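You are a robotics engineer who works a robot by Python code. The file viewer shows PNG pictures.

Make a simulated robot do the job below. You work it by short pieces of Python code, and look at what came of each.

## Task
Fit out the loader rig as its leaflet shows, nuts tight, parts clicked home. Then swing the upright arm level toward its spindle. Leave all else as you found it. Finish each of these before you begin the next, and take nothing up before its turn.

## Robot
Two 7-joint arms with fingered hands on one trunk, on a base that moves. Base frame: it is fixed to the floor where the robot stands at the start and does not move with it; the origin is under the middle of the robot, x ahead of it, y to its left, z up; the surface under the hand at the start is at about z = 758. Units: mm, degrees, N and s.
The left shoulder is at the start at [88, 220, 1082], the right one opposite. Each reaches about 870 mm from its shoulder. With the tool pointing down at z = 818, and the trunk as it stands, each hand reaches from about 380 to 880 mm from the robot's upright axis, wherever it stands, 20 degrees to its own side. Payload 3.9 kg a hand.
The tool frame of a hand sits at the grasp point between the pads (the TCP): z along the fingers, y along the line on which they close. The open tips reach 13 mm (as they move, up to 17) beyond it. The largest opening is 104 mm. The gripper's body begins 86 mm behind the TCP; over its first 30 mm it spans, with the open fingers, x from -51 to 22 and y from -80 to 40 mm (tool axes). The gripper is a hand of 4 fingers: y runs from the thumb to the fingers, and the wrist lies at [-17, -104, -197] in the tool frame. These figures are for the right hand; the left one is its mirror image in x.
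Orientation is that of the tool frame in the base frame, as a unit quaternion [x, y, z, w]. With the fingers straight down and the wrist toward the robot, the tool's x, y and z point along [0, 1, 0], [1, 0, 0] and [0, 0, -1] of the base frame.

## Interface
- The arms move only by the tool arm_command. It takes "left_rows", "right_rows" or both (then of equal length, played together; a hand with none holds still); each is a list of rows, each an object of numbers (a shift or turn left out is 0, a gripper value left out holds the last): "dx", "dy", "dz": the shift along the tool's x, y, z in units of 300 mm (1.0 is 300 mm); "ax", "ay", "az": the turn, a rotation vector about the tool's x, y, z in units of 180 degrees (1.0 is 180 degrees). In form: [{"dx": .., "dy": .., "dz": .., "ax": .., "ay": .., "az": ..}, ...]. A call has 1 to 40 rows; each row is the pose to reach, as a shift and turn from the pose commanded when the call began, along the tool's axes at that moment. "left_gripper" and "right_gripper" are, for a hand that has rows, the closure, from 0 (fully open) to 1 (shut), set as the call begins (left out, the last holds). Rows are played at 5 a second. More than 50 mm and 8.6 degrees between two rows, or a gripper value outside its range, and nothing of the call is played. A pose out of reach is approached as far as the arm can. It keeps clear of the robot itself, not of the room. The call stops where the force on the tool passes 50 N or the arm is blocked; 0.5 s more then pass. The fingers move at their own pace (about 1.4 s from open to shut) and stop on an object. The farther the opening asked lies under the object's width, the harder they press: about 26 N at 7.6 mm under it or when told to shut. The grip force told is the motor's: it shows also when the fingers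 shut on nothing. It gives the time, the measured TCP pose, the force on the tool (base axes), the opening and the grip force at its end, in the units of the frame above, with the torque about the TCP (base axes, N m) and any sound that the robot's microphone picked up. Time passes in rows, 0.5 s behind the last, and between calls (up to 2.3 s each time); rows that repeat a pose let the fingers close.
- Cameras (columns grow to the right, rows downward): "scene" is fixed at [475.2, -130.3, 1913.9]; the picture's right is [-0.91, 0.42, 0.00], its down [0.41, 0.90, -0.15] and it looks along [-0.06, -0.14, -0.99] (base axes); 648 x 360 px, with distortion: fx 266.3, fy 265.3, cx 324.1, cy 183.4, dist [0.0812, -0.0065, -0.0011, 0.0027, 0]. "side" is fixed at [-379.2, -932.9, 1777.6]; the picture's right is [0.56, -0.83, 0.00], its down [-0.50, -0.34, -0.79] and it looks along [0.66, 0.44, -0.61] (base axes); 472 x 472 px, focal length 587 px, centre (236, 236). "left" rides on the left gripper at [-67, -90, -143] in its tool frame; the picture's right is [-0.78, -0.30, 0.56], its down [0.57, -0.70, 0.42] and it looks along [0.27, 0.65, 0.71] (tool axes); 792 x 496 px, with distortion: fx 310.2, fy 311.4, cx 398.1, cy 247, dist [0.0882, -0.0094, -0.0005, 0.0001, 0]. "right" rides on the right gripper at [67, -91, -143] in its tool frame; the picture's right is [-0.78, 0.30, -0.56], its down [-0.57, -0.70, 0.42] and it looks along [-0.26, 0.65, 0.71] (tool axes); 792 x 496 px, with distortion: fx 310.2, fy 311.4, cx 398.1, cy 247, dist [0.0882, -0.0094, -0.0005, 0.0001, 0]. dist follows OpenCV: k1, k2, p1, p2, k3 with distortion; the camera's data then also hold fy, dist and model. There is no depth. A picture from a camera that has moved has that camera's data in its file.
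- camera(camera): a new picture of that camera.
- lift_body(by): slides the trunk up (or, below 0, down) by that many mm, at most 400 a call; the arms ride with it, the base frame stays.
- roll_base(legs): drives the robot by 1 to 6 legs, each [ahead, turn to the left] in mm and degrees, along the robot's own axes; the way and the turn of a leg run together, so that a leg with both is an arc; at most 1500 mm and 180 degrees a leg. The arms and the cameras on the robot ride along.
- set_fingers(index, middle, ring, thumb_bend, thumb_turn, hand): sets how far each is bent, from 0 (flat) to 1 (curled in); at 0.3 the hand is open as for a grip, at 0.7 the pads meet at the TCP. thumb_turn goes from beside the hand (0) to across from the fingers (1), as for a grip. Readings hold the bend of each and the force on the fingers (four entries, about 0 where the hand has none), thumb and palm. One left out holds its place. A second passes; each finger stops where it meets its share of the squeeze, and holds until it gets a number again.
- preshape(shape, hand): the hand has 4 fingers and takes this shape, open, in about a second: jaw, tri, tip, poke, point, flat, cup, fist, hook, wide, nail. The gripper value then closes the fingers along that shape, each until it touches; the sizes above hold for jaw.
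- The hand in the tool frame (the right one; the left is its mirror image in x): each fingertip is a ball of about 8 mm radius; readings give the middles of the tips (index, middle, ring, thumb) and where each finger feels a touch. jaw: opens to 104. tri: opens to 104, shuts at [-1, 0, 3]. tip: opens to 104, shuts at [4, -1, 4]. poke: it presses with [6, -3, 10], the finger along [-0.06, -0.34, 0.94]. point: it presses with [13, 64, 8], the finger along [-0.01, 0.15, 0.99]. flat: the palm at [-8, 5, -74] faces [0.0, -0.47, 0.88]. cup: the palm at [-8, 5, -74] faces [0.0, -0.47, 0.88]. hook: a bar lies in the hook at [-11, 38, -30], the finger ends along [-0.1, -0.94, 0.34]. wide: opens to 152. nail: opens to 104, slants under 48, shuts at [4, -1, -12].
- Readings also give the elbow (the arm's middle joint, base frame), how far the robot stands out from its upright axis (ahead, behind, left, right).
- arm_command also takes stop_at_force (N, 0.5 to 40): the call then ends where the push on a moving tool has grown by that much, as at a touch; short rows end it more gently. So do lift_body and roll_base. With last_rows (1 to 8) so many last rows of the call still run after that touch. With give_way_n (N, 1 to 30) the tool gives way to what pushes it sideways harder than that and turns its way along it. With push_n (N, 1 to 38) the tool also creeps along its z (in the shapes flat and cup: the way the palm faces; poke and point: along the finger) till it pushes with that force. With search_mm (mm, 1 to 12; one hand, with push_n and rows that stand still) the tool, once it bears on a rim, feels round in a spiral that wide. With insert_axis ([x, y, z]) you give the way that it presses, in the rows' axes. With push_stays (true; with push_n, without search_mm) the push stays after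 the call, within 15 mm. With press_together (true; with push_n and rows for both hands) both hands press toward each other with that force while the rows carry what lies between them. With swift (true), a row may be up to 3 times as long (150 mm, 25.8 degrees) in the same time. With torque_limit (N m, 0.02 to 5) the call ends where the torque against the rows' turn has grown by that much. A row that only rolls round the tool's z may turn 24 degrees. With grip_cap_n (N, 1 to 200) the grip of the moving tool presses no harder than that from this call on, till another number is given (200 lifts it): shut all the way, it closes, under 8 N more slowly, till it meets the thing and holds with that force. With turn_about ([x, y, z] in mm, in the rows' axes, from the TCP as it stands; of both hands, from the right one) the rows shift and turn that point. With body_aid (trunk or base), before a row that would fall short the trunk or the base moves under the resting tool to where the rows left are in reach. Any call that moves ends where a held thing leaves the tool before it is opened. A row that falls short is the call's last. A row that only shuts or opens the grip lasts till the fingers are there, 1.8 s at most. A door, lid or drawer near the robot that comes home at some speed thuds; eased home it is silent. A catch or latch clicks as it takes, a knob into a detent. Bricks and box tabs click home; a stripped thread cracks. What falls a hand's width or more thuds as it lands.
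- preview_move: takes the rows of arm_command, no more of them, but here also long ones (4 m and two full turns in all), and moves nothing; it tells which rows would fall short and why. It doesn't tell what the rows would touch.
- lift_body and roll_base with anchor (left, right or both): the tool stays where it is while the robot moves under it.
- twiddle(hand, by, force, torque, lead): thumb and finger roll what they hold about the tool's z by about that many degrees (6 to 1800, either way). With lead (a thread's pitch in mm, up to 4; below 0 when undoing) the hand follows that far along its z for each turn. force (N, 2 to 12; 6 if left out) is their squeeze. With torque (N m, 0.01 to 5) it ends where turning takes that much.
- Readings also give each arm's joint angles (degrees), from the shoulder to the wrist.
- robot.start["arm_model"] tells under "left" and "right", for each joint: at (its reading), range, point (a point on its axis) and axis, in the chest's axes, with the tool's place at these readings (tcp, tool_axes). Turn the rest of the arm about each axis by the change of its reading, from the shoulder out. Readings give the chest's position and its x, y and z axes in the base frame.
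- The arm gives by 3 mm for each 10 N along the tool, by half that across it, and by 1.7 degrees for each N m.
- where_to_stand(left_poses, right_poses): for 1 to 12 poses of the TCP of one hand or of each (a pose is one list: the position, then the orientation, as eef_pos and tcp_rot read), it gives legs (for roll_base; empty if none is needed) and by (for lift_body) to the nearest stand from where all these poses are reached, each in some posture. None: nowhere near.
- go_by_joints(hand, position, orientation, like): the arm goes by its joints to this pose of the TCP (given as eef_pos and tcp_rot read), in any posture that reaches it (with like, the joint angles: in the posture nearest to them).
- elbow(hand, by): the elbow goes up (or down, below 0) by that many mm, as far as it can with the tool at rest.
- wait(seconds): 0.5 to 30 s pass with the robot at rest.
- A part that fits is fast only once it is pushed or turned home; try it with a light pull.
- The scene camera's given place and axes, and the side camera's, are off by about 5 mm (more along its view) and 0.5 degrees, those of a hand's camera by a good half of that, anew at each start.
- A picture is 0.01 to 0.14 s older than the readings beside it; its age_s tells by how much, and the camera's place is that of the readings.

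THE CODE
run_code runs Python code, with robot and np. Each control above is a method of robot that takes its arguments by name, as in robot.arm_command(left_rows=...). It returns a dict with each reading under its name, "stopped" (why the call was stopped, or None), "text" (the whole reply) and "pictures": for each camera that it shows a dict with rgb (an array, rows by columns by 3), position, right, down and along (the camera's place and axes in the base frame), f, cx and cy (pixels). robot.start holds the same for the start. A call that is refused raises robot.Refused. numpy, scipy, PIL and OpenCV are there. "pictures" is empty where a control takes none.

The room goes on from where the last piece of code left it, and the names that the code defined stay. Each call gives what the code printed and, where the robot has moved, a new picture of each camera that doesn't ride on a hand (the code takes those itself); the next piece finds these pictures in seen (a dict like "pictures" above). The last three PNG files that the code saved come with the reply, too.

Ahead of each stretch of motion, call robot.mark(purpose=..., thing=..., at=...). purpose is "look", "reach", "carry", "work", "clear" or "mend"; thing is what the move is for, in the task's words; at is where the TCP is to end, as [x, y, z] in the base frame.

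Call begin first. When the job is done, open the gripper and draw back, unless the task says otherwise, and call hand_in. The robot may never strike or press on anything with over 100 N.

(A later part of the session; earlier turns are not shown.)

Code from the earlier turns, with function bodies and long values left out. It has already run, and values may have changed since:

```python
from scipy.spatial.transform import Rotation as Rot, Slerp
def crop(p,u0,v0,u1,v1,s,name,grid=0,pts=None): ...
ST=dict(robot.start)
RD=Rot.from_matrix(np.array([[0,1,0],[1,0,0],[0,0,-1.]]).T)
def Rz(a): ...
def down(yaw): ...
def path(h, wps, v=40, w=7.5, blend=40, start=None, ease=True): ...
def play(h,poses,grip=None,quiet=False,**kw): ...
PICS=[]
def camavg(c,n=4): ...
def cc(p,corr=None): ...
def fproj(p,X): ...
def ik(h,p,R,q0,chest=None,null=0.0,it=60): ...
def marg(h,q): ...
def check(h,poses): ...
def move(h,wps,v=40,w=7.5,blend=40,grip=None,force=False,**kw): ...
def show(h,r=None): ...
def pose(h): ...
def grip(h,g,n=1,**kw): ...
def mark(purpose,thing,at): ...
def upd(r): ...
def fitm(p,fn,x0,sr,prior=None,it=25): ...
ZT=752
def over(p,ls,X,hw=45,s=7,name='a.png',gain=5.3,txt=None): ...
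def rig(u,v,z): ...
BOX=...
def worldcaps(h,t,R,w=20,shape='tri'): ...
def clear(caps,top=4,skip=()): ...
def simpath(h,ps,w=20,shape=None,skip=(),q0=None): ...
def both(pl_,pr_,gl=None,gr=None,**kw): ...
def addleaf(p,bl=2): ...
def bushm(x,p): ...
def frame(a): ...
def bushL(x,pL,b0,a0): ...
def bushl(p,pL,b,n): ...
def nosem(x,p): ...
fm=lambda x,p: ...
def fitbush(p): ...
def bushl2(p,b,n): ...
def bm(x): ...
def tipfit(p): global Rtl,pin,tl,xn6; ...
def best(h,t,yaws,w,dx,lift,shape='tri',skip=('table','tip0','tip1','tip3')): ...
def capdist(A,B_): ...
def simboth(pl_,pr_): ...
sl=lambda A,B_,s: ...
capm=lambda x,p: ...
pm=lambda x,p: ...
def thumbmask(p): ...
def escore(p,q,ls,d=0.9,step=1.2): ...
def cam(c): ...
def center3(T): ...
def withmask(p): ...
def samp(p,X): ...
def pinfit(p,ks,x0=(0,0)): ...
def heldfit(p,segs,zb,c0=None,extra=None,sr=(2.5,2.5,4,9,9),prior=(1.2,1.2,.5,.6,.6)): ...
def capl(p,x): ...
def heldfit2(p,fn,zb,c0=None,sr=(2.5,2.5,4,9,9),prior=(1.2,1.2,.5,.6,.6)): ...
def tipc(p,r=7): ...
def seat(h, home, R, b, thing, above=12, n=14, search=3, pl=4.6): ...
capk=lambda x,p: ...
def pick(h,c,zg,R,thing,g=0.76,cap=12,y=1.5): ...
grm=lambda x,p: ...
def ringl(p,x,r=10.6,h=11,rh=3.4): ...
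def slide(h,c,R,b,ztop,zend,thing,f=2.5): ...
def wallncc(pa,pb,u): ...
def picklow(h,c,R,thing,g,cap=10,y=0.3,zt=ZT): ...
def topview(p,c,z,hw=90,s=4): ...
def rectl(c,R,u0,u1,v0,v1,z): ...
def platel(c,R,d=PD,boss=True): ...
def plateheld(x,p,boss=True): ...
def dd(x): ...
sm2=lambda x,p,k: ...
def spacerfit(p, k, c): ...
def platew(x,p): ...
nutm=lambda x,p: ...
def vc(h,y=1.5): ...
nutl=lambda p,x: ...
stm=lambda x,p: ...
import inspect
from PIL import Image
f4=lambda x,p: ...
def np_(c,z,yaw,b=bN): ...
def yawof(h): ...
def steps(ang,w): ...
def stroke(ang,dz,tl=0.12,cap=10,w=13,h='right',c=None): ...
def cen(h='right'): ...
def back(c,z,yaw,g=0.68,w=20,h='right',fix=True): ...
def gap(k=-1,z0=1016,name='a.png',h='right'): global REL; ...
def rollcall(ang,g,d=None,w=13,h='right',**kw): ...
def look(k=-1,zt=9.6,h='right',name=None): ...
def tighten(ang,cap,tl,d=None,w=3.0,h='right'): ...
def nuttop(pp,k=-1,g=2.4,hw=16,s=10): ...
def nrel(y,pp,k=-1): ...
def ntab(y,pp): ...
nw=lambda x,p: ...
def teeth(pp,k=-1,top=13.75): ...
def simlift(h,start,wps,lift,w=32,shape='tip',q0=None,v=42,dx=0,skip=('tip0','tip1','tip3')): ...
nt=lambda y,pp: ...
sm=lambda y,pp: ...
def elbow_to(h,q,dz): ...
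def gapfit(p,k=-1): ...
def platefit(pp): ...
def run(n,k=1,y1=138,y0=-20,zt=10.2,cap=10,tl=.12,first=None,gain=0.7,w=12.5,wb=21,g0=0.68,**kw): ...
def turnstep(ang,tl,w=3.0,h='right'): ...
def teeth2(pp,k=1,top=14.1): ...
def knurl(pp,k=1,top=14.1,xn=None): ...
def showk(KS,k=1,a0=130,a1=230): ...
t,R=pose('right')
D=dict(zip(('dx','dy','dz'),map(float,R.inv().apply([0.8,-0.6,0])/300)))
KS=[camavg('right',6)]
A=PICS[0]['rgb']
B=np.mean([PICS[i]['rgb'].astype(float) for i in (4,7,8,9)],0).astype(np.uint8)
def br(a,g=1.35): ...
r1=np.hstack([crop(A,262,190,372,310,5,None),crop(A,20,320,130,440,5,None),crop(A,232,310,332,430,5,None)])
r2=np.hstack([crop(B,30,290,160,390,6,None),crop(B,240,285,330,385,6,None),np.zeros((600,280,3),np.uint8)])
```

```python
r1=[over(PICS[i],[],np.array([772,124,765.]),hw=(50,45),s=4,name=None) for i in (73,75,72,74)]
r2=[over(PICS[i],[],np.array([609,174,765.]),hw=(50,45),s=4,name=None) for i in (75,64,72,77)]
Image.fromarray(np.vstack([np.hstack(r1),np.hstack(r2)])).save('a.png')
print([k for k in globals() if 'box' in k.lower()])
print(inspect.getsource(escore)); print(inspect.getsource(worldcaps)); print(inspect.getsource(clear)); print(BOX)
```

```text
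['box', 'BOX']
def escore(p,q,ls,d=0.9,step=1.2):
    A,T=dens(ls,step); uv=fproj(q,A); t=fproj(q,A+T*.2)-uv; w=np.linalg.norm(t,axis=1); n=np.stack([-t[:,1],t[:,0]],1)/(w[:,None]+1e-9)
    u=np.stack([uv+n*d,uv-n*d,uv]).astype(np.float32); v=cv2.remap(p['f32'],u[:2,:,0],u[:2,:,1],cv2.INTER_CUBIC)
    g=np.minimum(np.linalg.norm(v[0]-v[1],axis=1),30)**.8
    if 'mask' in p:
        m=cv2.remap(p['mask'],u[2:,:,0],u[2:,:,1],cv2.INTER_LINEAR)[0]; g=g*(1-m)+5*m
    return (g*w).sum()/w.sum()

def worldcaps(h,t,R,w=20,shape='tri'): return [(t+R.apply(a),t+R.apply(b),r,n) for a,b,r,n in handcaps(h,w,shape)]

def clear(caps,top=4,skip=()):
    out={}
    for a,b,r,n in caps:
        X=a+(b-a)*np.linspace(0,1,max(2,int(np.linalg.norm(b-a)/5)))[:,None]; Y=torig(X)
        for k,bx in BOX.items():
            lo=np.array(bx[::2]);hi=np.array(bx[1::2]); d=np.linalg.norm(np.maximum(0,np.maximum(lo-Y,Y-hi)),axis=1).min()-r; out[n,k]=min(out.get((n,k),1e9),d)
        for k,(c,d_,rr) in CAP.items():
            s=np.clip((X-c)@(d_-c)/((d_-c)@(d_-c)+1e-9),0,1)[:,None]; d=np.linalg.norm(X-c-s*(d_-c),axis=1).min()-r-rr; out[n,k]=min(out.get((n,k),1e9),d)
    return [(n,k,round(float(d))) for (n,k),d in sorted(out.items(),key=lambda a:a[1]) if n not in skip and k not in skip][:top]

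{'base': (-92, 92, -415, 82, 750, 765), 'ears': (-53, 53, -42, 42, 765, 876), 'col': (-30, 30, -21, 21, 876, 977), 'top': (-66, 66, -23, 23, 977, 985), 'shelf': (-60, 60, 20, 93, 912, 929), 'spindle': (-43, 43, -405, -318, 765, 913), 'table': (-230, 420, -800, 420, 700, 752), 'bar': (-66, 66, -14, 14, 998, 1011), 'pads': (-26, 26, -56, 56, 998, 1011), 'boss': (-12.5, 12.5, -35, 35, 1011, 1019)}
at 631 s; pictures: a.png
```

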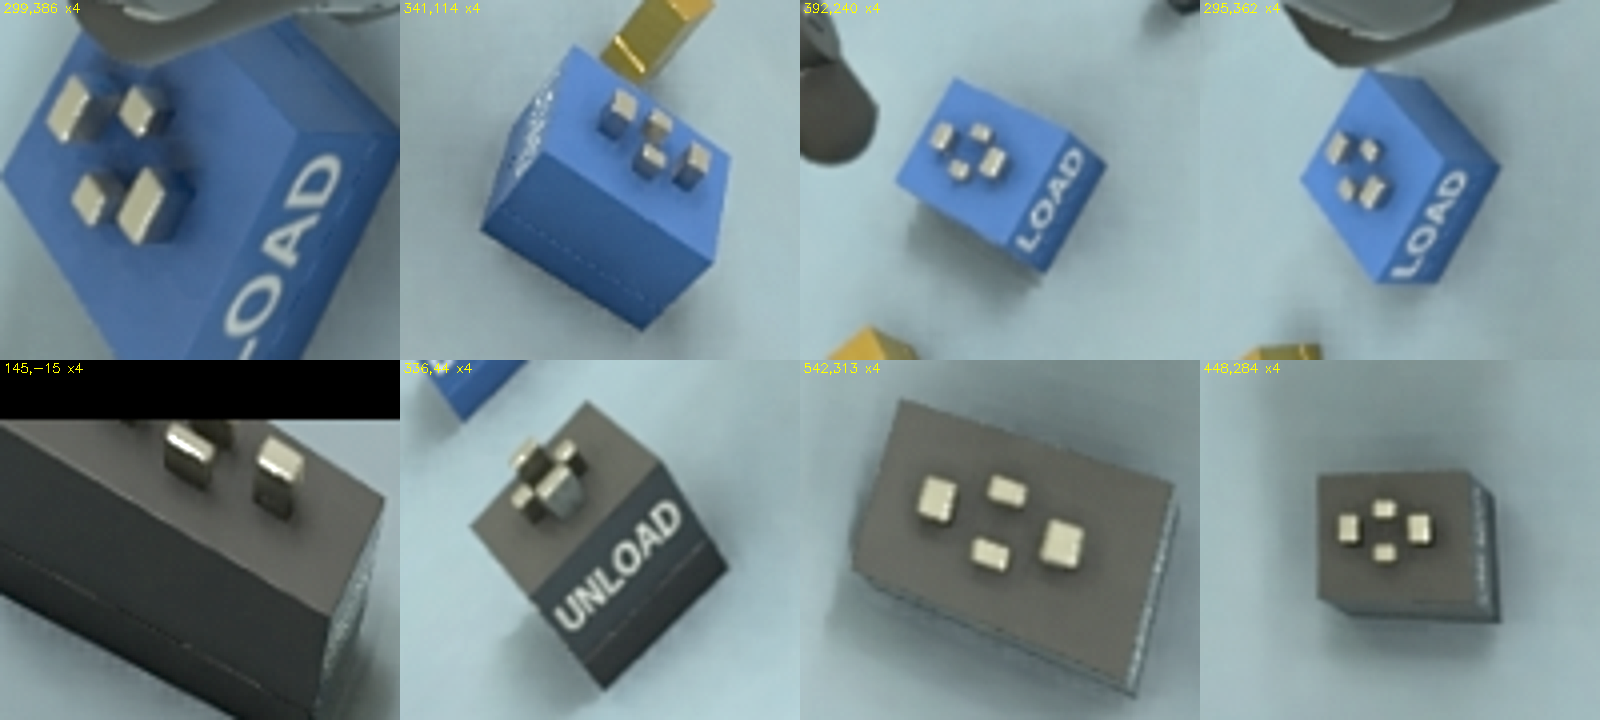

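```python
def boxl(p,c,R,L,W,H):
    # visible edges of a box; c: middle of its underside; L,W half sizes
    o=R.inv().apply(cc(p)['position']-c); ls=[]; hs=np.array([L,W,H/2]); o=o-[0,0,H/2]
    vis=lambda a,s: s*o[a]>hs[a]
    for a in range(3):
        b,d=(a+1)%3,(a+2)%3
        for sb in(-1,1):
            for sd in(-1,1):
                if vis(b,sb) or vis(d,sd):
                    e=np.zeros((2,3)); e[:,a]=[-hs[a],hs[a]]; e[:,b]=sb*hs[b]; e[:,d]=sd*hs[d]; e[:,2]+=H/2; ls.append(c+R.apply(e))
    return ls
bm=lambda x,p: boxl(p,np.array([x[0],x[1],ZT]),Rz(x[2]),x[3],x[4],x[5])
ims=[];BL_={}
for nm,X,idx in(('blue',[772,124],(75,72,74,73)),('black',[609,174],(64,72,77,62))):
    x,s=fitm([PICS[i] for i in idx],bm,[*X,-5,23,19,28],[8,8,20,4,4,7],it=40); print(nm,x,s); BL_[nm]=x
    row_=[]
    for i in idx:
        xi,s=fitm(PICS[i],lambda y,p:bm(np.r_[y,x[3:]],p),x[:3],[5,5,5],it=12); print('  ',i,xi,round(s,1))
        row_.append(over(PICS[i],bm(np.r_[xi,x[3:]],PICS[i]),np.r_[x[:2],767],hw=(50,45),s=4,name=None))
    ims.append(np.hstack(row_))
Image.fromarray(np.vstack(ims)).save('a.png')
```

```text
blue [772.78 120.64 -18.86  23.52  19.84  27.82] 12.946164124006394
   75 [772.58 120.7  -19.16] 14.7
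   72 [772.67 122.02 -19.07] 15.1
   74 [772.4  121.7  -22.39] 12.3
   73 [773.04 120.66 -18.6 ] 10.7
black [607.18 174.97  -9.58  24.25  19.62  28.08] 11.59253268634556
   64 [608.56 175.77 -10.8 ] 15.2
   72 [608.26 173.95 -10.01] 8.9
   77 [607.44 175.71  -9.11] 12.7
   62 [605.76 174.47  -9.96] 15.1
at 631 s; pictures: a.png
```

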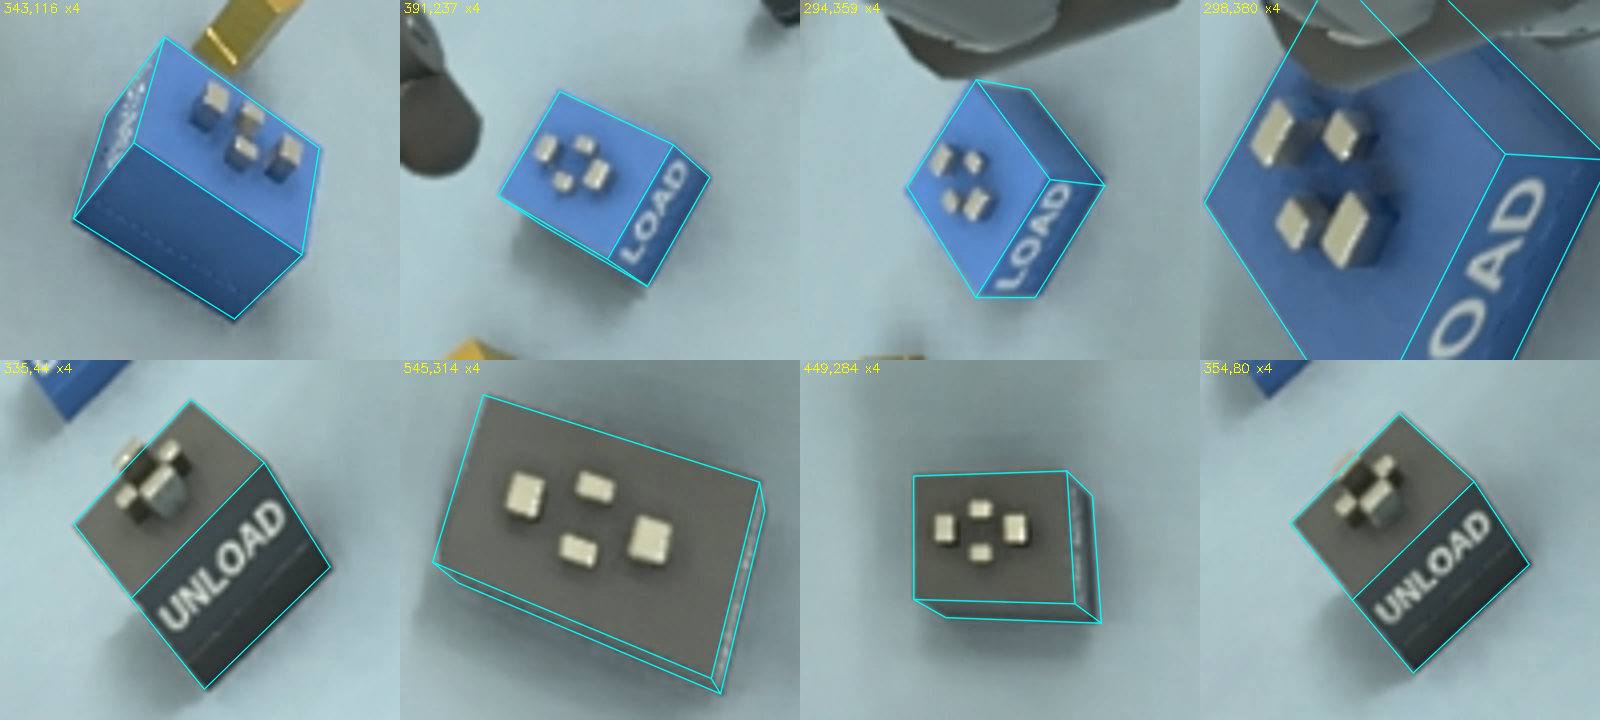

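```python
def views(X,n=6,hands=('left','right')):
    sc_=[]
    for pp in PICS:
        if pp['name'] not in hands: continue
        q=cc(pp); d=np.array(X)-q['position']; z=d@q['along']
        if z<30: continue
        uv=fproj(q,np.array(X,float))[0]
        if 25<uv[0]<767 and 25<uv[1]<471 and np.linalg.norm(d)/z<1.7:
            u,v=uv if pp['name']=='right' else (792-uv[0],uv[1])
            if u>330 and v>170 and (v>170+(u-520)*0.4) and not (u<440 and v>420): 
                if u>400 or v>330: continue
            sc_.append((round(np.linalg.norm(d)),pp['i']))
    return [i for _,i in sorted(sc_)[:n]]
JX={'gA':[798,187,764],'gB':[768,-296,764],'wA':[449,231,764],'wB':[524,252,764]}
ims=[]
for k,X in JX.items():
    idx=views(X,6); print(k,idx)
    ims.append(np.hstack([over(PICS[i],[],np.array(X,float),hw=(26,26),s=5,name=None,txt=str(i)) for i in idx]))
Image.fromarray(np.vstack(ims)).save('a.png')
```

```text
gA [75, 112, 113, 64, 66, 114]
gB [85, 14, 12, 13, 61, 29]
wA [64, 66, 62, 21, 60, 71]
wB [62, 77, 78, 71, 21, 76]
at 631 s; pictures: a.png
```

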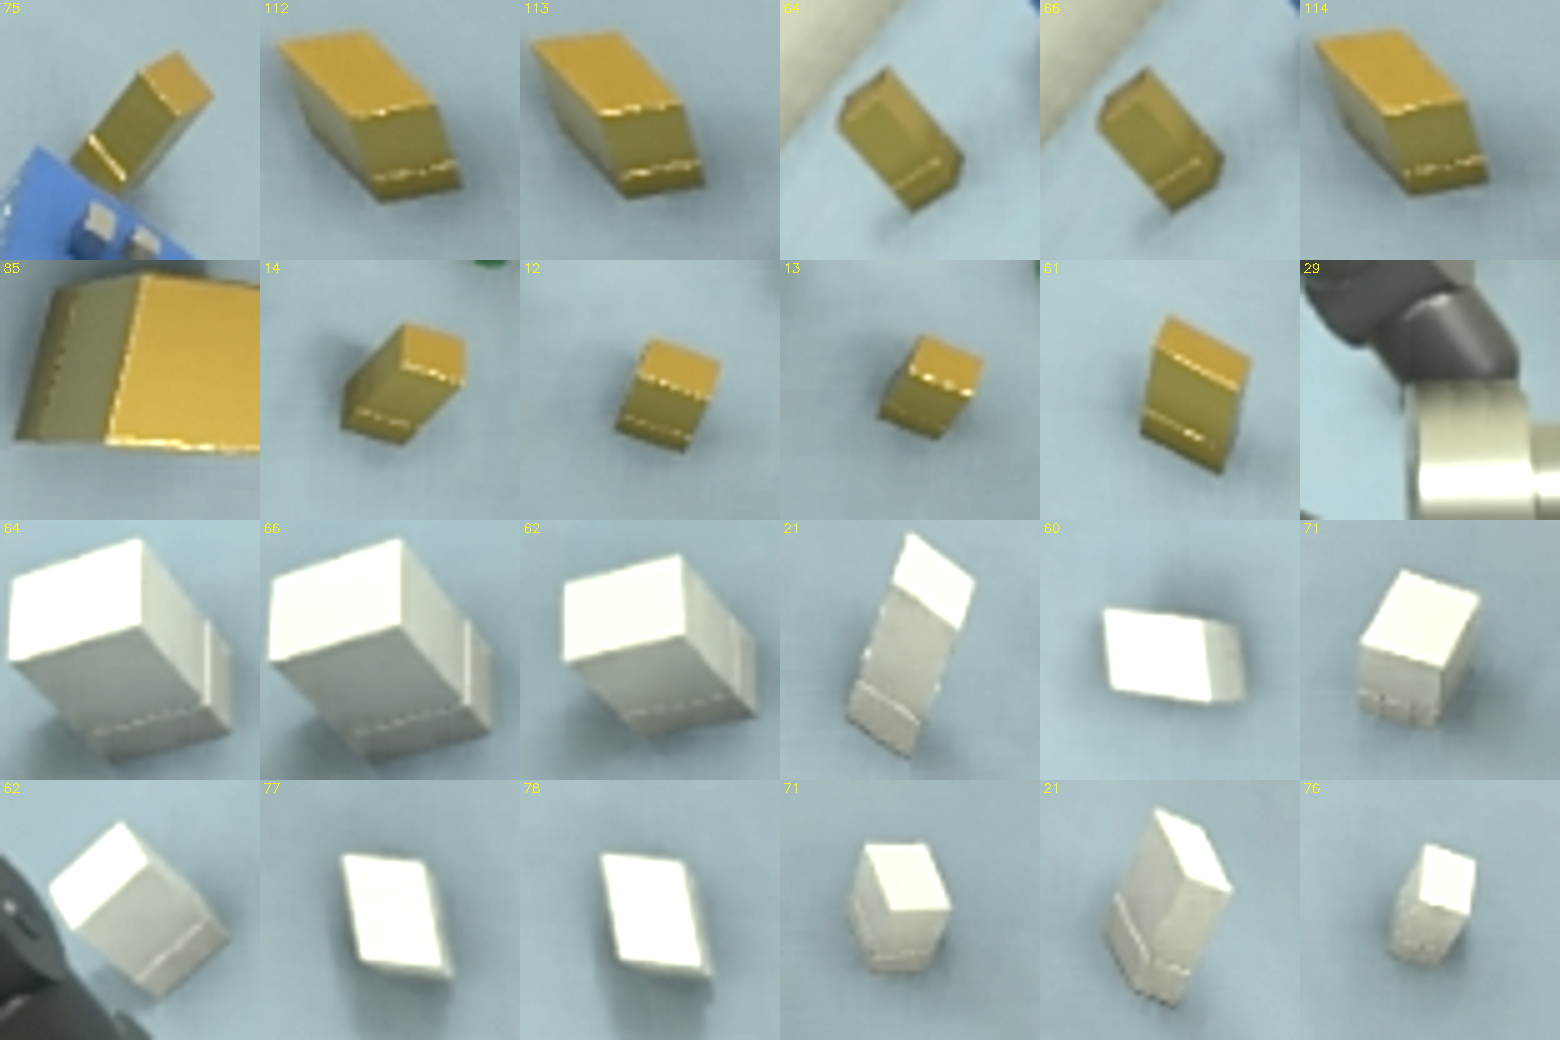

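```python
JV={'gA':(75,112,64),'gB':(14,12,61,85),'wA':(64,62,60,71),'wB':(62,77,71,21)}
JF={};ims=[]
for k,idx in JV.items():
    X=JX[k]; res=[]
    # per picture: place and yaw with a nominal size, then the common size
    def one(i,dim,y0=0,sy=90,it=30): return fitm(PICS[i],lambda y,p:bm(np.r_[y,dim],p),[X[0],X[1],y0],[7,7,sy],it=it)
    dim=np.array([8.5,6,24.]); xs_=[one(i,dim) for i in idx]
    y0=xs_[int(np.argmax([s for _,s in xs_]))][0][2]
    row_=[]
    for i in idx:
        xi,s=one(i,dim,y0,15,15)
        xi,s=fitm(PICS[i],bm,np.r_[xi,dim],[1.5,1.5,5,1.5,1.5,4],it=20,prior=[.2]*6); res.append(xi); print(k,i,xi,round(s,1))
        row_.append(over(PICS[i],bm(xi,PICS[i]),np.r_[xi[:2],764],hw=(30,26),s=5,name=None,txt=str(i)))
    JF[k]=np.median(res,0); ims.append(np.hstack(row_+[np.zeros_like(row_[0])]*(4-len(row_))))
print(JF)
Image.fromarray(np.vstack(ims)).save('a.png')
```

```text
gA 75 [801.28 189.73  46.77   8.61   5.99  24.35] 15.2
gA 112 [799.5  190.37  45.34   8.64   6.06  24.57] 15.0
gA 64 [799.55 190.52  79.31   9.11   6.29  25.84] 14.1
gB 14 [ 770.77 -297.79  -80.09    8.84    6.34   25.54] 14.3
gB 12 [ 768.91 -299.9   -81.7     8.52    6.09   24.65] 15.2
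gB 61 [ 770.38 -300.1   -81.03    8.75    6.12   25.65] 15.1
gB 85 [ 770.52 -298.26  -79.72    8.98    6.21   24.99] 15.2
wA 64 [453.81 231.47  46.52   9.2    6.34  22.  ] 13.5
wA 62 [450.78 229.68  48.13   9.22   6.2   21.82] 13.5
wA 60 [448.3  230.31  47.74   8.87   6.02  24.11] 15.0
wA 71 [447.24 232.18  48.75   8.73   6.25  24.28] 12.9
wB 62 [522.17 251.45  81.15   8.83   6.56  25.78] 12.0
wB 77 [523.39 253.11  79.14   8.58   6.18  23.42] 15.1
wB 71 [521.89 253.26  78.79   9.05   6.36  24.5 ] 12.4
wB 21 [529.81 258.96  80.47   8.7    6.15  21.96] 10.6
{'gA': array([799.55, 190.37,  46.77,   8.64,   6.06,  24.57]), 'gB': array([ 770.45, -299.08,  -80.56,    8.8 ,    6.16,   25.26]), 'wA': array([449.54, 230.89,  47.93,   9.03,   6.22,  23.05]), 'wB': array([522.78, 253.19,  79.8 ,   8.77,   6.27,  23.96])}
at 631 s; pictures: a.png
```

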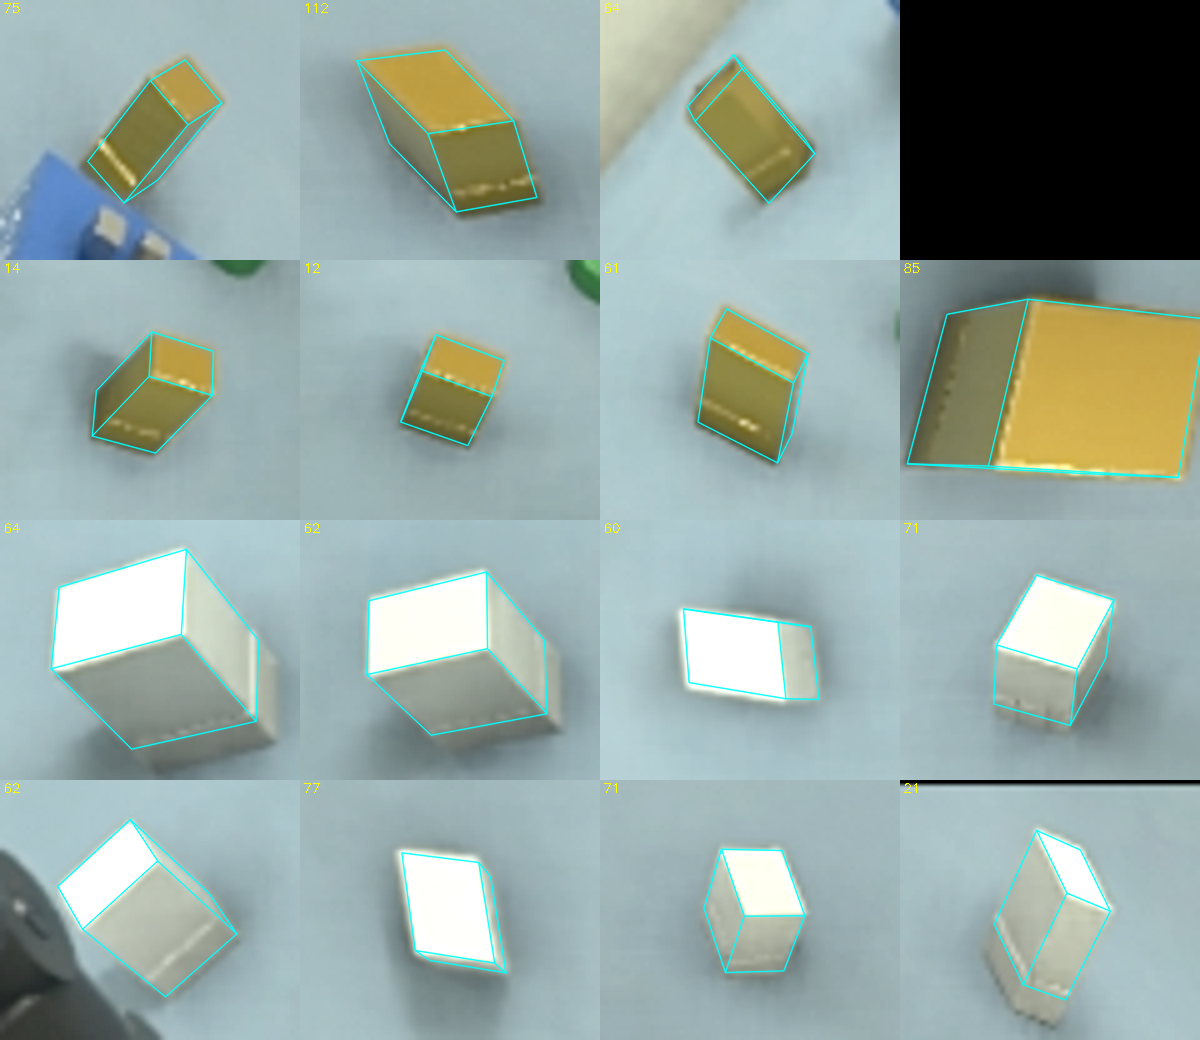

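```python
seeds={'left':[[30,20,-30,70,20,-50,-40],[56,65,-24,95,104,-87,-29],[60,50,-65,110,40,-70,70],[20,30,-20,90,0,-60,0]],'right':[[30,20,-30,70,20,-50,40],[54,49,-46,102,88,-68,-26],[60,50,-65,110,40,-70,70],[20,30,-20,90,0,-60,0]]}
def feas(h,t,yaw,chz,dx=0):
    ch=np.array([dx,0,chz]); b=None
    for s in seeds[h]:
        q,e,ps=ik(h,np.array(t,float),down(yaw),s,ch,null=1,it=50)
        if e<1 and q[5]<0:
            m=marg(h,q).min()
            if b is None or m>b[0]: b=(m,q)
    return b
T_=[('left',[772.7,121,773],-19),('left',rig(0,29,1062),-5),('left',[607,175,773],-10),('left',rig(0,-29,1062),-5),('left',[800,190,772],46),('left',[800,190,772],-44),('left',rig(11,29,1085),-95),('left',rig(11,29,1085),-5),('right',[770,-299,772],99),('right',[770,-299,772],-80),('right',[770,-299,772],9),('right',rig(-11,29,1085),85),('right',rig(11,29,1085),-5),('left',[449,231,772],48),('left',[449,231,772],-132),('left',[523,253,772],-100),('left',rig(-11,-29,1085),-95),('right',[425,-296,815],0),('right',rig(0,29,1125),60)]
for h,t,yaw in T_:
    out=[]
    for chz in(1100,1150,1200,1250,1300):
        b=feas(h,t,yaw,chz); out.append('%d:%s'%(chz,'--' if b is None else 'm%d q2 %d q4 %d q6 %d'%(b[0],b[1][1],b[1][3],b[1][5])))
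    print(h,np.round(t),yaw,' | '.join(out))
```

```text
left [773. 121. 773.] -19 1100:m54 q2 31 q4 56 q6 -44 | 1150:m45 q2 26 q4 47 q6 -39 | 1200:m28 q2 16 q4 30 q6 -32 | 1250:-- | 1300:--
left [ 522.  -16. 1062.] -5 1100:m22 q2 55 q4 121 q6 -83 | 1150:m19 q2 53 q4 124 q6 -83 | 1200:m19 q2 50 q4 124 q6 -84 | 1250:m20 q2 47 q4 123 q6 -85 | 1300:m22 q2 43 q4 121 q6 -86
left [607 175 773] -10 1100:m38 q2 24 q4 105 q6 -76 | 1150:m44 q2 22 q4 99 q6 -69 | 1200:m48 q2 44 q4 95 q6 -52 | 1250:m56 q2 37 q4 87 q6 -47 | 1300:m65 q2 42 q4 78 q6 -34
left [ 517.  -74. 1062.] -5 1100:m28 q2 45 q4 115 q6 -84 | 1150:m26 q2 43 q4 117 q6 -84 | 1200:m25 q2 41 q4 118 q6 -85 | 1250:m26 q2 37 q4 117 q6 -86 | 1300:m28 q2 35 q4 115 q6 -84
left [800 190 772] 46 1100:-- | 1150:-- | 1200:-- | 1250:-- | 1300:--
left [800 190 772] -44 1100:-- | 1150:-- | 1200:-- | 1250:-- | 1300:--
left [ 533.  -17. 1085.] -95 1100:m32 q2 46 q4 94 q6 -82 | 1150:m36 q2 47 q4 98 q6 -78 | 1200:m41 q2 47 q4 100 q6 -73 | 1250:m41 q2 47 q4 102 q6 -69 | 1300:m42 q2 42 q4 101 q6 -71
left [ 533.  -17. 1085.] -5 1100:m26 q2 54 q4 117 q6 -83 | 1150:m23 q2 53 q4 120 q6 -83 | 1200:m21 q2 51 q4 122 q6 -83 | 1250:m21 q2 48 q4 122 q6 -84 | 1300:m23 q2 44 q4 120 q6 -85
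right [ 770 -299  772] 99 1100:-- | 1150:-- | 1200:-- | 1250:-- | 1300:--
right [ 770 -299  772] -80 1100:-- | 1150:-- | 1200:-- | 1250:-- | 1300:--
right [ 770 -299  772] 9 1100:m55 q2 46 q4 57 q6 -42 | 1150:m47 q2 40 q4 49 q6 -37 | 1200:m30 q2 31 q4 32 q6 -32 | 1250:-- | 1300:--
right [ 511.  -15. 1085.] 85 1100:m36 q2 56 q4 106 q6 -78 | 1150:m33 q2 51 q4 110 q6 -80 | 1200:m30 q2 48 q4 113 q6 -80 | 1250:m30 q2 45 q4 113 q6 -78 | 1300:m30 q2 43 q4 113 q6 -76
right [ 533.  -17. 1085.] -5 1100:m23 q2 58 q4 120 q6 -87 | 1150:m20 q2 57 q4 123 q6 -87 | 1200:m18 q2 55 q4 125 q6 -88 | 1250:m19 q2 51 q4 124 q6 -89 | 1300:m21 q2 47 q4 122 q6 -90
left [449 231 772] 48 1100:m17 q2 -2 q4 122 q6 -97 | 1150:m23 q2 2 q4 117 q6 -91 | 1200:m29 q2 6 q4 111 q6 -85 | 1250:m31 q2 8 q4 103 q6 -78 | 1300:m35 q2 27 q4 97 q6 -79
left [449 231 772] -132 1100:m32 q2 71 q4 105 q6 -82 | 1150:m35 q2 67 q4 101 q6 -79 | 1200:m37 q2 62 q4 95 q6 -77 | 1250:m39 q2 56 q4 87 q6 -75 | 1300:m41 q2 49 q4 77 q6 -73
left [523 253 772] -100 1100:m42 q2 68 q4 95 q6 -72 | 1150:m45 q2 64 q4 90 q6 -69 | 1200:m47 q2 59 q4 84 q6 -67 | 1250:m48 q2 53 q4 76 q6 -66 | 1300:m49 q2 45 q4 64 q6 -65
left [ 506.  -73. 1085.] -95 1100:m35 q2 41 q4 96 q6 -79 | 1150:m40 q2 42 q4 100 q6 -74 | 1200:m40 q2 39 q4 103 q6 -74 | 1250:m39 q2 38 q4 104 q6 -71 | 1300:m40 q2 37 q4 103 q6 -68
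right [ 425 -296  815] 0 1100:m1 q2 29 q4 142 q6 -85 | 1150:m6 q2 26 q4 137 q6 -76 | 1200:m12 q2 25 q4 131 q6 -67 | 1250:m20 q2 84 q4 123 q6 -39 | 1300:m29 q2 76 q4 114 q6 -37
right [ 522.  -16. 1125.] 60 1100:m32 q2 55 q4 111 q6 -81 | 1150:m28 q2 52 q4 115 q6 -81 | 1200:m25 q2 50 q4 118 q6 -80 | 1250:m23 q2 46 q4 120 q6 -79 | 1300:m23 q2 42 q4 120 q6 -78
at 631 s; pictures: none, as the robot has not moved
```

```python
T2=[T_[i] for i in (0,1,2,3,4,5,6,10,12,13,14,15,16)]+[('right',[425,-296,815],y) for y in(-60,-30,60,90)]+[('right',rig(0,29,1125),85)]
for h,t,yaw in T2:
    out=[]
    for dx,chz in((40,1100),(40,1140),(60,1100),(60,1140),(60,1180)):
        b=feas(h,t,yaw,chz,dx); out.append('%d,%d:%s'%(dx,chz,'--' if b is None else 'm%d q2 %d q4 %d q6 %d'%(b[0],b[1][1],b[1][3],b[1][5])))
    print(h,np.round(t),yaw,' | '.join(out))
print(ST['left_eef_pos'],ST['left_joint angles'],ST['chest position'],ST['stands out'])
```

```text
left [773. 121. 773.] -19 40,1100:m63 q2 40 q4 73 q6 -47 | 40,1140:m60 q2 37 q4 68 q6 -43 | 60,1100:m63 q2 43 q4 80 q6 -48 | 60,1140:m63 q2 40 q4 75 q6 -44 | 60,1180:m59 q2 36 q4 69 q6 -39
left [ 522.  -16. 1062.] -5 40,1100:m15 q2 57 q4 128 q6 -84 | 40,1140:m12 q2 56 q4 131 q6 -85 | 60,1100:m11 q2 59 q4 132 q6 -85 | 60,1140:m9 q2 57 q4 134 q6 -85 | 60,1180:m8 q2 55 q4 135 q6 -86
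left [607 175 773] -10 40,1100:m30 q2 21 q4 113 q6 -80 | 40,1140:m35 q2 19 q4 108 q6 -74 | 60,1100:m26 q2 21 q4 117 q6 -80 | 60,1140:m31 q2 19 q4 112 q6 -74 | 60,1180:m36 q2 18 q4 107 q6 -68
left [ 517.  -74. 1062.] -5 40,1100:m21 q2 47 q4 122 q6 -84 | 40,1140:m19 q2 46 q4 124 q6 -84 | 60,1100:m18 q2 48 q4 125 q6 -84 | 60,1140:m16 q2 46 q4 127 q6 -85 | 60,1180:m15 q2 44 q4 128 q6 -86
left [800 190 772] 46 40,1100:m39 q2 25 q4 51 q6 -75 | 40,1140:m41 q2 21 q4 43 q6 -70 | 60,1100:m35 q2 30 q4 61 q6 -79 | 60,1140:m39 q2 26 q4 55 q6 -75 | 60,1180:m44 q2 21 q4 46 q6 -69
left [800 190 772] -44 40,1100:m44 q2 34 q4 46 q6 -51 | 40,1140:m34 q2 28 q4 36 q6 -49 | 60,1100:m57 q2 41 q4 59 q6 -49 | 60,1140:m51 q2 37 q4 53 q6 -46 | 60,1180:m41 q2 31 q4 43 q6 -44
left [ 533.  -17. 1085.] -95 40,1100:m34 q2 50 q4 104 q6 -80 | 40,1140:m36 q2 51 q4 107 q6 -76 | 60,1100:m34 q2 52 q4 109 q6 -79 | 60,1140:m31 q2 47 q4 112 q6 -82 | 60,1180:m29 q2 45 q4 114 q6 -81
right [ 770 -299  772] 9 40,1100:m69 q2 55 q4 74 q6 -42 | 40,1140:m67 q2 52 q4 69 q6 -38 | 60,1100:m64 q2 53 q4 79 q6 -50 | 60,1140:m68 q2 49 q4 75 q6 -46 | 60,1180:m68 q2 52 q4 70 q6 -34
right [ 533.  -17. 1085.] -5 40,1100:m16 q2 60 q4 127 q6 -92 | 40,1140:m13 q2 58 q4 130 q6 -93 | 60,1100:m13 q2 61 q4 130 q6 -92 | 60,1140:m10 q2 59 q4 133 q6 -93 | 60,1180:m8 q2 57 q4 135 q6 -95
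left [449 231 772] 48 40,1100:m15 q2 -2 q4 128 q6 -96 | 40,1140:m19 q2 1 q4 124 q6 -91 | 60,1100:m11 q2 -2 q4 132 q6 -95 | 60,1140:m16 q2 2 q4 127 q6 -90 | 60,1180:m21 q2 5 q4 122 q6 -85
left [449 231 772] -132 40,1100:m29 q2 72 q4 114 q6 -84 | 40,1140:m32 q2 74 q4 111 q6 -76 | 60,1100:m24 q2 73 q4 119 q6 -85 | 60,1140:m28 q2 69 q4 115 q6 -83 | 60,1180:m32 q2 65 q4 111 q6 -82
left [523 253 772] -100 40,1100:m38 q2 76 q4 105 q6 -67 | 40,1140:m41 q2 72 q4 102 q6 -65 | 60,1100:m34 q2 64 q4 109 q6 -80 | 60,1140:m37 q2 62 q4 106 q6 -77 | 60,1180:m41 q2 62 q4 102 q6 -71
left [ 506.  -73. 1085.] -95 40,1100:m37 q2 44 q4 106 q6 -77 | 40,1140:m34 q2 43 q4 109 q6 -76 | 60,1100:m33 q2 46 q4 110 q6 -76 | 60,1140:m30 q2 39 q4 113 q6 -81 | 60,1180:m27 q2 38 q4 116 q6 -80
right [ 425 -296  815] -60 40,1100:m9 q2 -7 q4 134 q6 -102 | 40,1140:m12 q2 -3 q4 131 q6 -97 | 60,1100:m5 q2 -7 q4 138 q6 -101 | 60,1140:m8 q2 -2 q4 135 q6 -96 | 60,1180:m13 q2 1 q4 130 q6 -91
right [ 425 -296  815] -30 40,1100:-- | 40,1140:m3 q2 8 q4 140 q6 -86 | 60,1100:-- | 60,1140:m0 q2 8 q4 143 q6 -84 | 60,1180:m5 q2 13 q4 138 q6 -77
right [ 425 -296  815] 60 40,1100:m7 q2 68 q4 136 q6 -63 | 40,1140:m10 q2 71 q4 133 q6 -56 | 60,1100:m4 q2 64 q4 139 q6 -66 | 60,1140:m7 q2 67 q4 136 q6 -58 | 60,1180:m10 q2 53 q4 133 q6 -65
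right [ 425 -296  815] 90 40,1100:m18 q2 90 q4 125 q6 -63 | 40,1140:m20 q2 87 q4 123 q6 -60 | 60,1100:m16 q2 110 q4 127 q6 -49 | 60,1140:m17 q2 93 q4 126 q6 -56 | 60,1180:m19 q2 88 q4 124 q6 -55
right [ 522.  -16. 1125.] 85 40,1100:m34 q2 58 q4 109 q6 -80 | 40,1140:m30 q2 53 q4 113 q6 -83 | 60,1100:m30 q2 60 q4 113 q6 -80 | 60,1140:m26 q2 54 q4 117 q6 -83 | 60,1180:m22 q2 53 q4 121 q6 -81
[590.4, 229.1, 1352.8] [55.7, 64.5, -24.2, 95.6, 103.3, -87.5, -29.2] [-0.5, 0.1, 1424.7] [648.0, 235.0, 521.0, 446.0]
at 631 s; pictures: none, as the robot has not moved
```

```python
t,R=pose('right'); park=np.array([630,-300,1040.])
mark('clear','first knurled nut',park)
ps=[(t,R)]+path('right',[(t+[0,0,32],R),(t+[15,-60,50],down(58)),(park,down(15))],v=40,w=8,blend=20)
simpath('right',ps,35,'tip',skip=('tip0','tip1','tip3')); assert check('right',ps)
r=play('right',ps,grip=0.66); print(ST['right_joint angles'])
mark('reach','blue block',[590,229,1060])
r=upd(robot.lift_body(by=-295,anchor='right')); show('right',r); show('left'); print(ST['chest position'],ST['right_joint angles'])
```

```text
sim right 11 rows [(17, 'f0', 'bar', 0), (19, 'f0', 'stud2', 0), (96, 'f0', 'pads', 5)] margin 42 [35, 66, -56, 95, 51, -38, 32]
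right pos [ 626.51 -302.09 1039.87] z [0.003, 0.003, -1.0] yaw 14.7 F [0.2, -0.4, 0.1] w 36.9 gf 0.1 t 634.6
[37.5, 68.2, -60.3, 96.0, 50.4, -35.7, 35.1]
right pos [ 627.95 -302.19 1039.35] z [0.002, 0.003, -1.0] yaw 14.6 F [-0.1, 0.2, -0.5] w 36.9 gf 0.0 t 639.7
left pos [ 591.9   227.39 1055.82] z [-0.002, -0.0, -1.0] yaw -70.1 F [0.7, -0.1, 1.0] w 20.9 gf 0.1 t 639.7
[0.8, 0.9, 1128.2] [60.7, 85.2, -47.3, 107.6, 83.0, -63.3, 26.1]
at 640 s; pictures: scene, side
```

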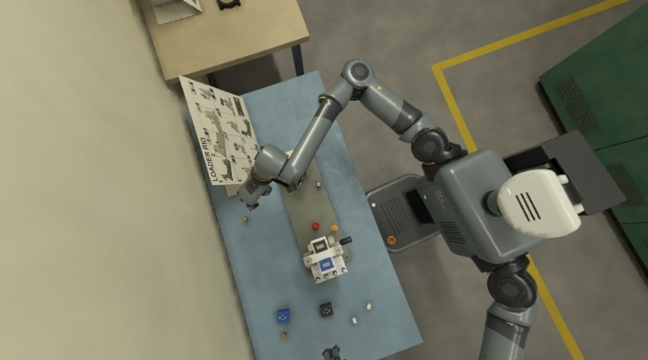

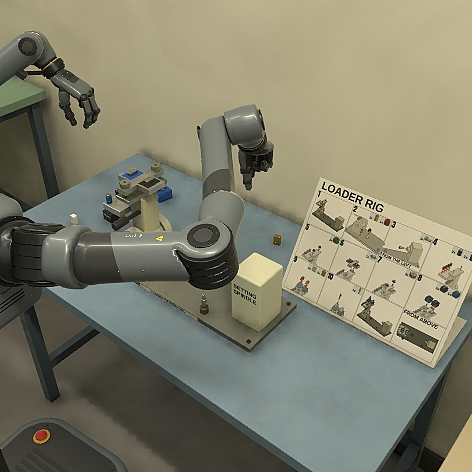

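```python
BOX['nutN']=(-64,-40,-12,12,1011,1026); BOX['nutF']=(40,64,-12,12,1011,1026)
BD=np.array([23.9,19.7,28.0])
xb=BL_['blue'].copy(); xb[:3]=[772.7,121,-19]
bg=np.array([0.5,0,3.6]); Rb=down(xb[2]); pre=np.r_[xb[:2],ZT+28+45]-Rb.apply(bg)
mark('reach','blue block',pre-[0,0,54])
wps=[(pre+[-40,22,75],down(-27)),(pre,Rb)]
ps=path('left',wps,v=42,w=7,blend=35); simpath('left',ps,64,'tri')
r=move('left',wps,v=42,w=7,blend=35,grip=0.38); print(ST['left_fingertips'])
p=camavg('left'); bm3=lambda y,p: bm(np.r_[y,BD],p)
xb,s=fitm(p,bm3,xb[:3],[6,6,6]); print(xb,s)
xf,s=fitm(p,lambda y,p: boxl(p,np.array([y[0],y[1],y[6]]),Rz(y[2]),*y[3:6]),[*xb,*BD,ZT],[2,2,2,1.5,1.5,2,2],prior=[.2]*6+[1]); print(xf,s)
over(p,bm3(xb,p),np.r_[xb[:2],770],hw=(110,90),s=4)
```

```text
sim left 10 rows [(65, 'tip0', 'table', 9), (65, 'tip1', 'table', 9), (97, 'cam', 'c3', 7)] margin 32 [64, 32, -58, 59, 56, -51, 22]
left pos [771.35 119.72 830.  ] z [-0.0, -0.003, -1.0] yaw -18.9 F [-0.1, 1.0, -0.3] w 67.3 gf 0.0 t 642.0
  q [61.0, 29.0, -51.0, 58.0, 52.0, -54.0, 19.0]
[[-11.3, 39.9, 4.1], [11.4, 39.7, 4.8], [30.0, -6.7, -54.0], [-0.4, -40.2, 3.5]]
[772.35 120.52 -18.06] 11.896378382504533
[772.54 120.35 -18.2   24.18  19.74  28.05 752.03] 11.911785718243767
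at 642 s; pictures: scene, side, a.png
```

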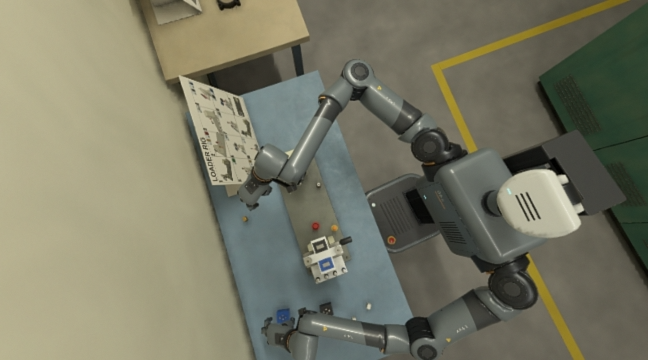

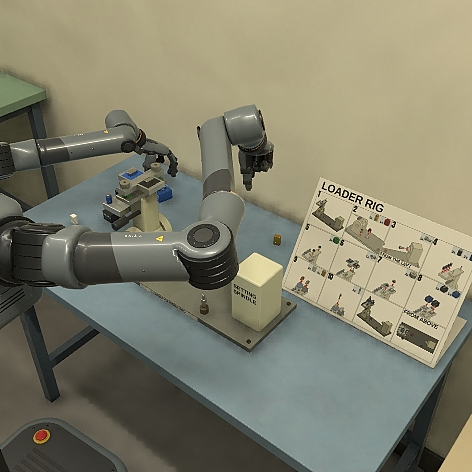

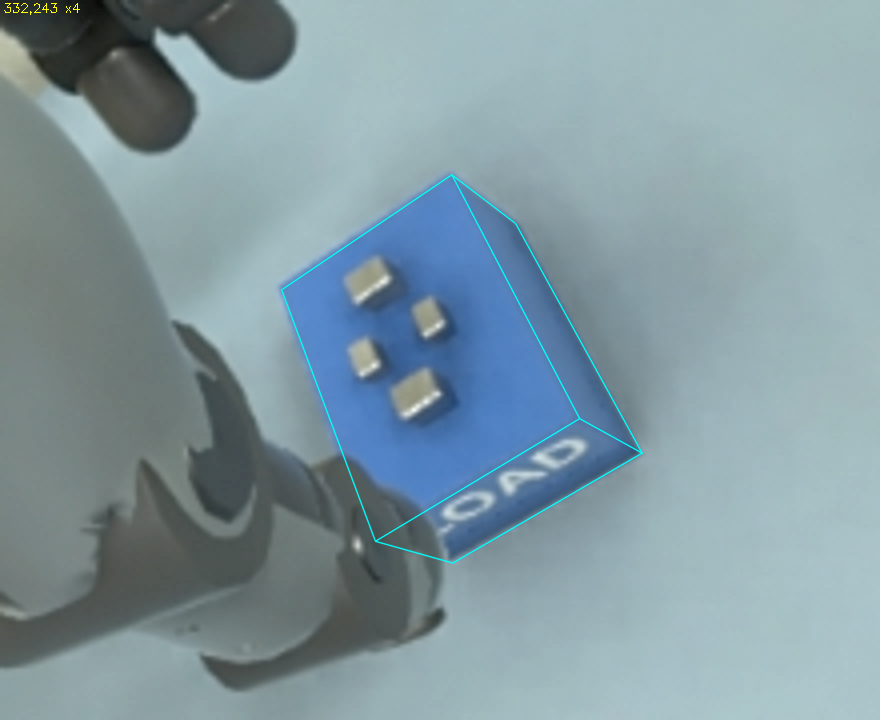

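```python
def tenl(p,c,R,d):
    # c: middle of the block's top; d: tenon offset, half u, half v, height, guide offset, half u, half v, height
    ls=[]
    for s in(-1,1):
        ls+=boxl(p,c+R.apply([s*d[0],0,0]),R,d[1],d[2],d[3])+boxl(p,c+R.apply([0,s*d[4],0]),R,d[5],d[6],d[7])
    return ls
ct=np.r_[xf[:2],ZT+28]
TD,s=fitm(p,lambda d,p: tenl(p,ct,Rz(xf[2]),d),[11,3,4,7,6.5,3,2,7],[2,1,1.2,3,1.5,1,1,3],it=30); print(TD,s)
over(p,tenl(p,ct,Rz(xf[2]),TD),ct,hw=(45,40),s=9,name='b.png')
Rb=down(-18.2); tg=np.r_[xf[:2],ZT+19]-Rb.apply(bg); t,_=pose('left')
mark('reach','blue block',tg)
r=move('left',[(tg+[0,0,24],Rb),(tg,Rb)],v=18,blend=6,grip=0.42,quiet=True)
r=grip('left',1.0,n=2,grip_cap_n=15); print(ST['left_touch'])
p=camavg('left'); t,R=p['tcp']
def heldbox(p,x,dim):
    # x: underside's middle in the tool frame, yaw, tilt x, tilt y (deg); the box's long axis lies along tool y
    t,R=p['tcp']; Rb=R*Rot.from_euler('xyz',[x[4],x[5],x[3]],degrees=True)*RD.inv()
    return t+R.apply(x[:3]),Rb
def hbl(x,p,dim=BD):
    c,Rb=heldbox(p,x,dim); return boxl(p,c,Rb,*dim)+(tenl(p,c+Rb.apply([0,0,dim[2]]),Rb,TD) if dim[0]>20 else [])
hb,s=fitm(p,hbl,[0.5,0,22.6,0,0,0],[3,3,3,5,4,4],prior=[.3,.5,.5,.3,.6,.6]); print(hb,s)
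over(p,hbl(hb,p),t+R.apply([0,0,5]),hw=(100,85),s=4.5)
```

```text
[10.79  1.93  3.53  9.95  6.7   2.1   1.75  7.9 ] 13.718556276095518
left pos [775.22 120.24 775.09] z [0.0, -0.003, -1.0] yaw -18.5 F [-1.1, 0.2, 0.5] w 41.0 gf 14.8 t 645.8
  tips [[-8.9, 29.1, 4.2], [10.7, 29.5, 4.1], [30.0, -7.0, -61.2], [0.3, -30.3, 3.0]] ff [6.7, 6.8, 0.0, 0.1, 13.8, 0.1]
[[-7.8, 22.7, 3.6], [11.0, 22.6, 4.3], None, [-0.1, -25.7, 3.0]]
[ 1.14 -0.56 24.47  0.08 -0.37  0.3 ] 10.239134575835172
at 646 s; pictures: scene, side, b.png, a.png
```

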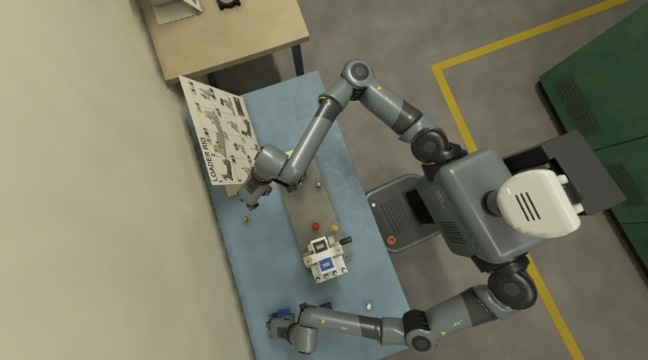

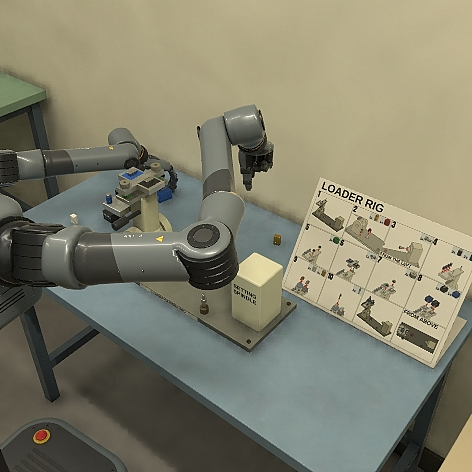

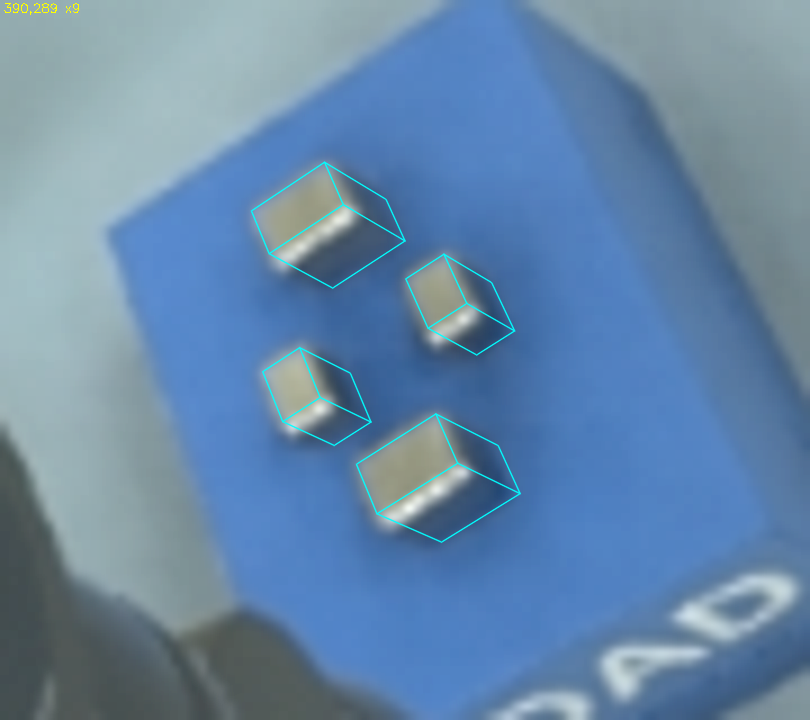

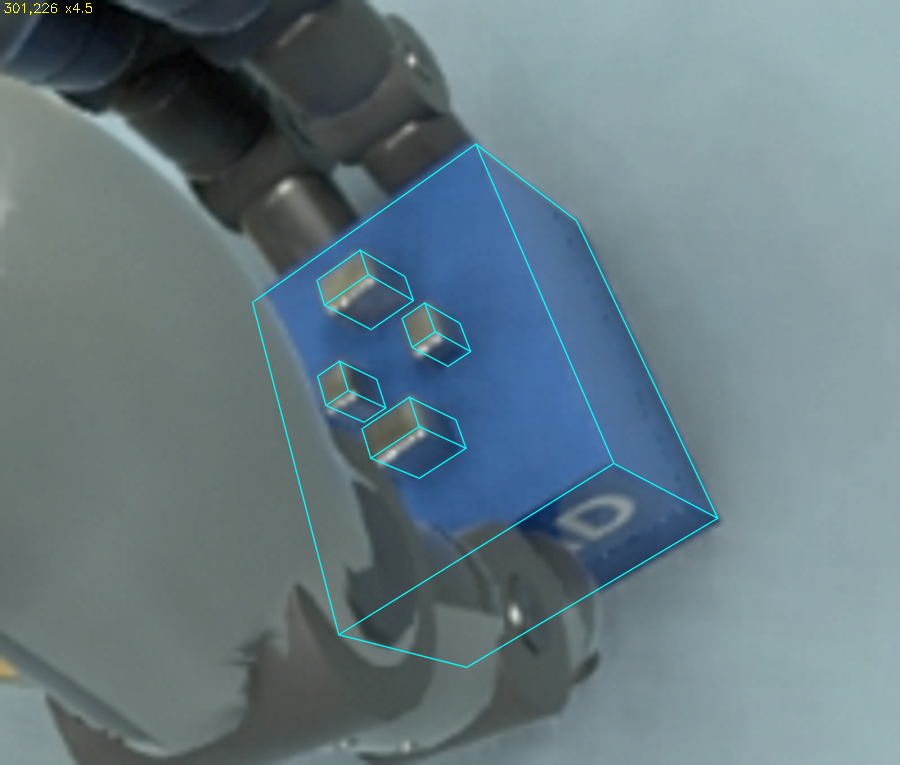

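```python
PL0=np.array([518.9,-45.8,1011.8]); YAW=-5.25; RP=Rz(YAW)
def onplate(u,v,z=0): return PL0+RP.apply([u,v,z])
Rs=down(YAW); home=onplate(0,29.2); pre=home+[0,0,30]-Rs.apply(hb[:3])
mark('carry','blue block',pre)
wps=[(t+[-5,0,70],R),(np.array([640,95,1050.]),down(-10)),(pre+[12,16,16],Rs),(pre,Rs)]
ps=path('left',wps,v=42,w=7,blend=40); simpath('left',ps,48,'tri',skip=('table',))
print(sorted((clear([(a+b.apply([0,-10,10]),a+b.apply([0,10,10]),28,'blk')],1,('table',))[0][::-1]) for a,b in ps)[:3])
r=move('left',wps,v=42,w=7,blend=40)
p=camavg('left'); t,R=p['tcp']
hb,s=fitm(p,hbl,hb,[2,2,2,4,4,4],prior=[.3,.5,.5,.3,.6,.6]); print(hb,s)
x=platefit(p); print(x)
over(p,hbl(hb,p)+f4(x,p),t+R.apply([0,0,30]),hw=(170,140),s=3)
```

```text
sim left 13 rows [(30, 'tip0', 'nutF', 12), (33, 'tip3', 'nutN', 12), (53, 'tip3', 'boss', 10)] margin 21 [93, 53, -68, 123, 68, -88, 85]
[(9, 'boss', 'blk'), (18, 'boss', 'blk'), (27, 'boss', 'blk')]
left pos [ 520.88  -20.78 1063.67] z [0.003, 0.007, -1.0] yaw -5.1 F [0.9, 0.6, -2.0] w 41.0 gf 14.8 t 648.9
  q [78.0, 43.0, -54.0, 121.0, 58.0, -101.0, 79.0]
[-0.29 -2.39 25.84 -0.1   0.68 -0.65] 9.961034661946965
[ 517.95  -46.34 1009.87  174.58]
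at 649 s; pictures: scene, side, a.png
```

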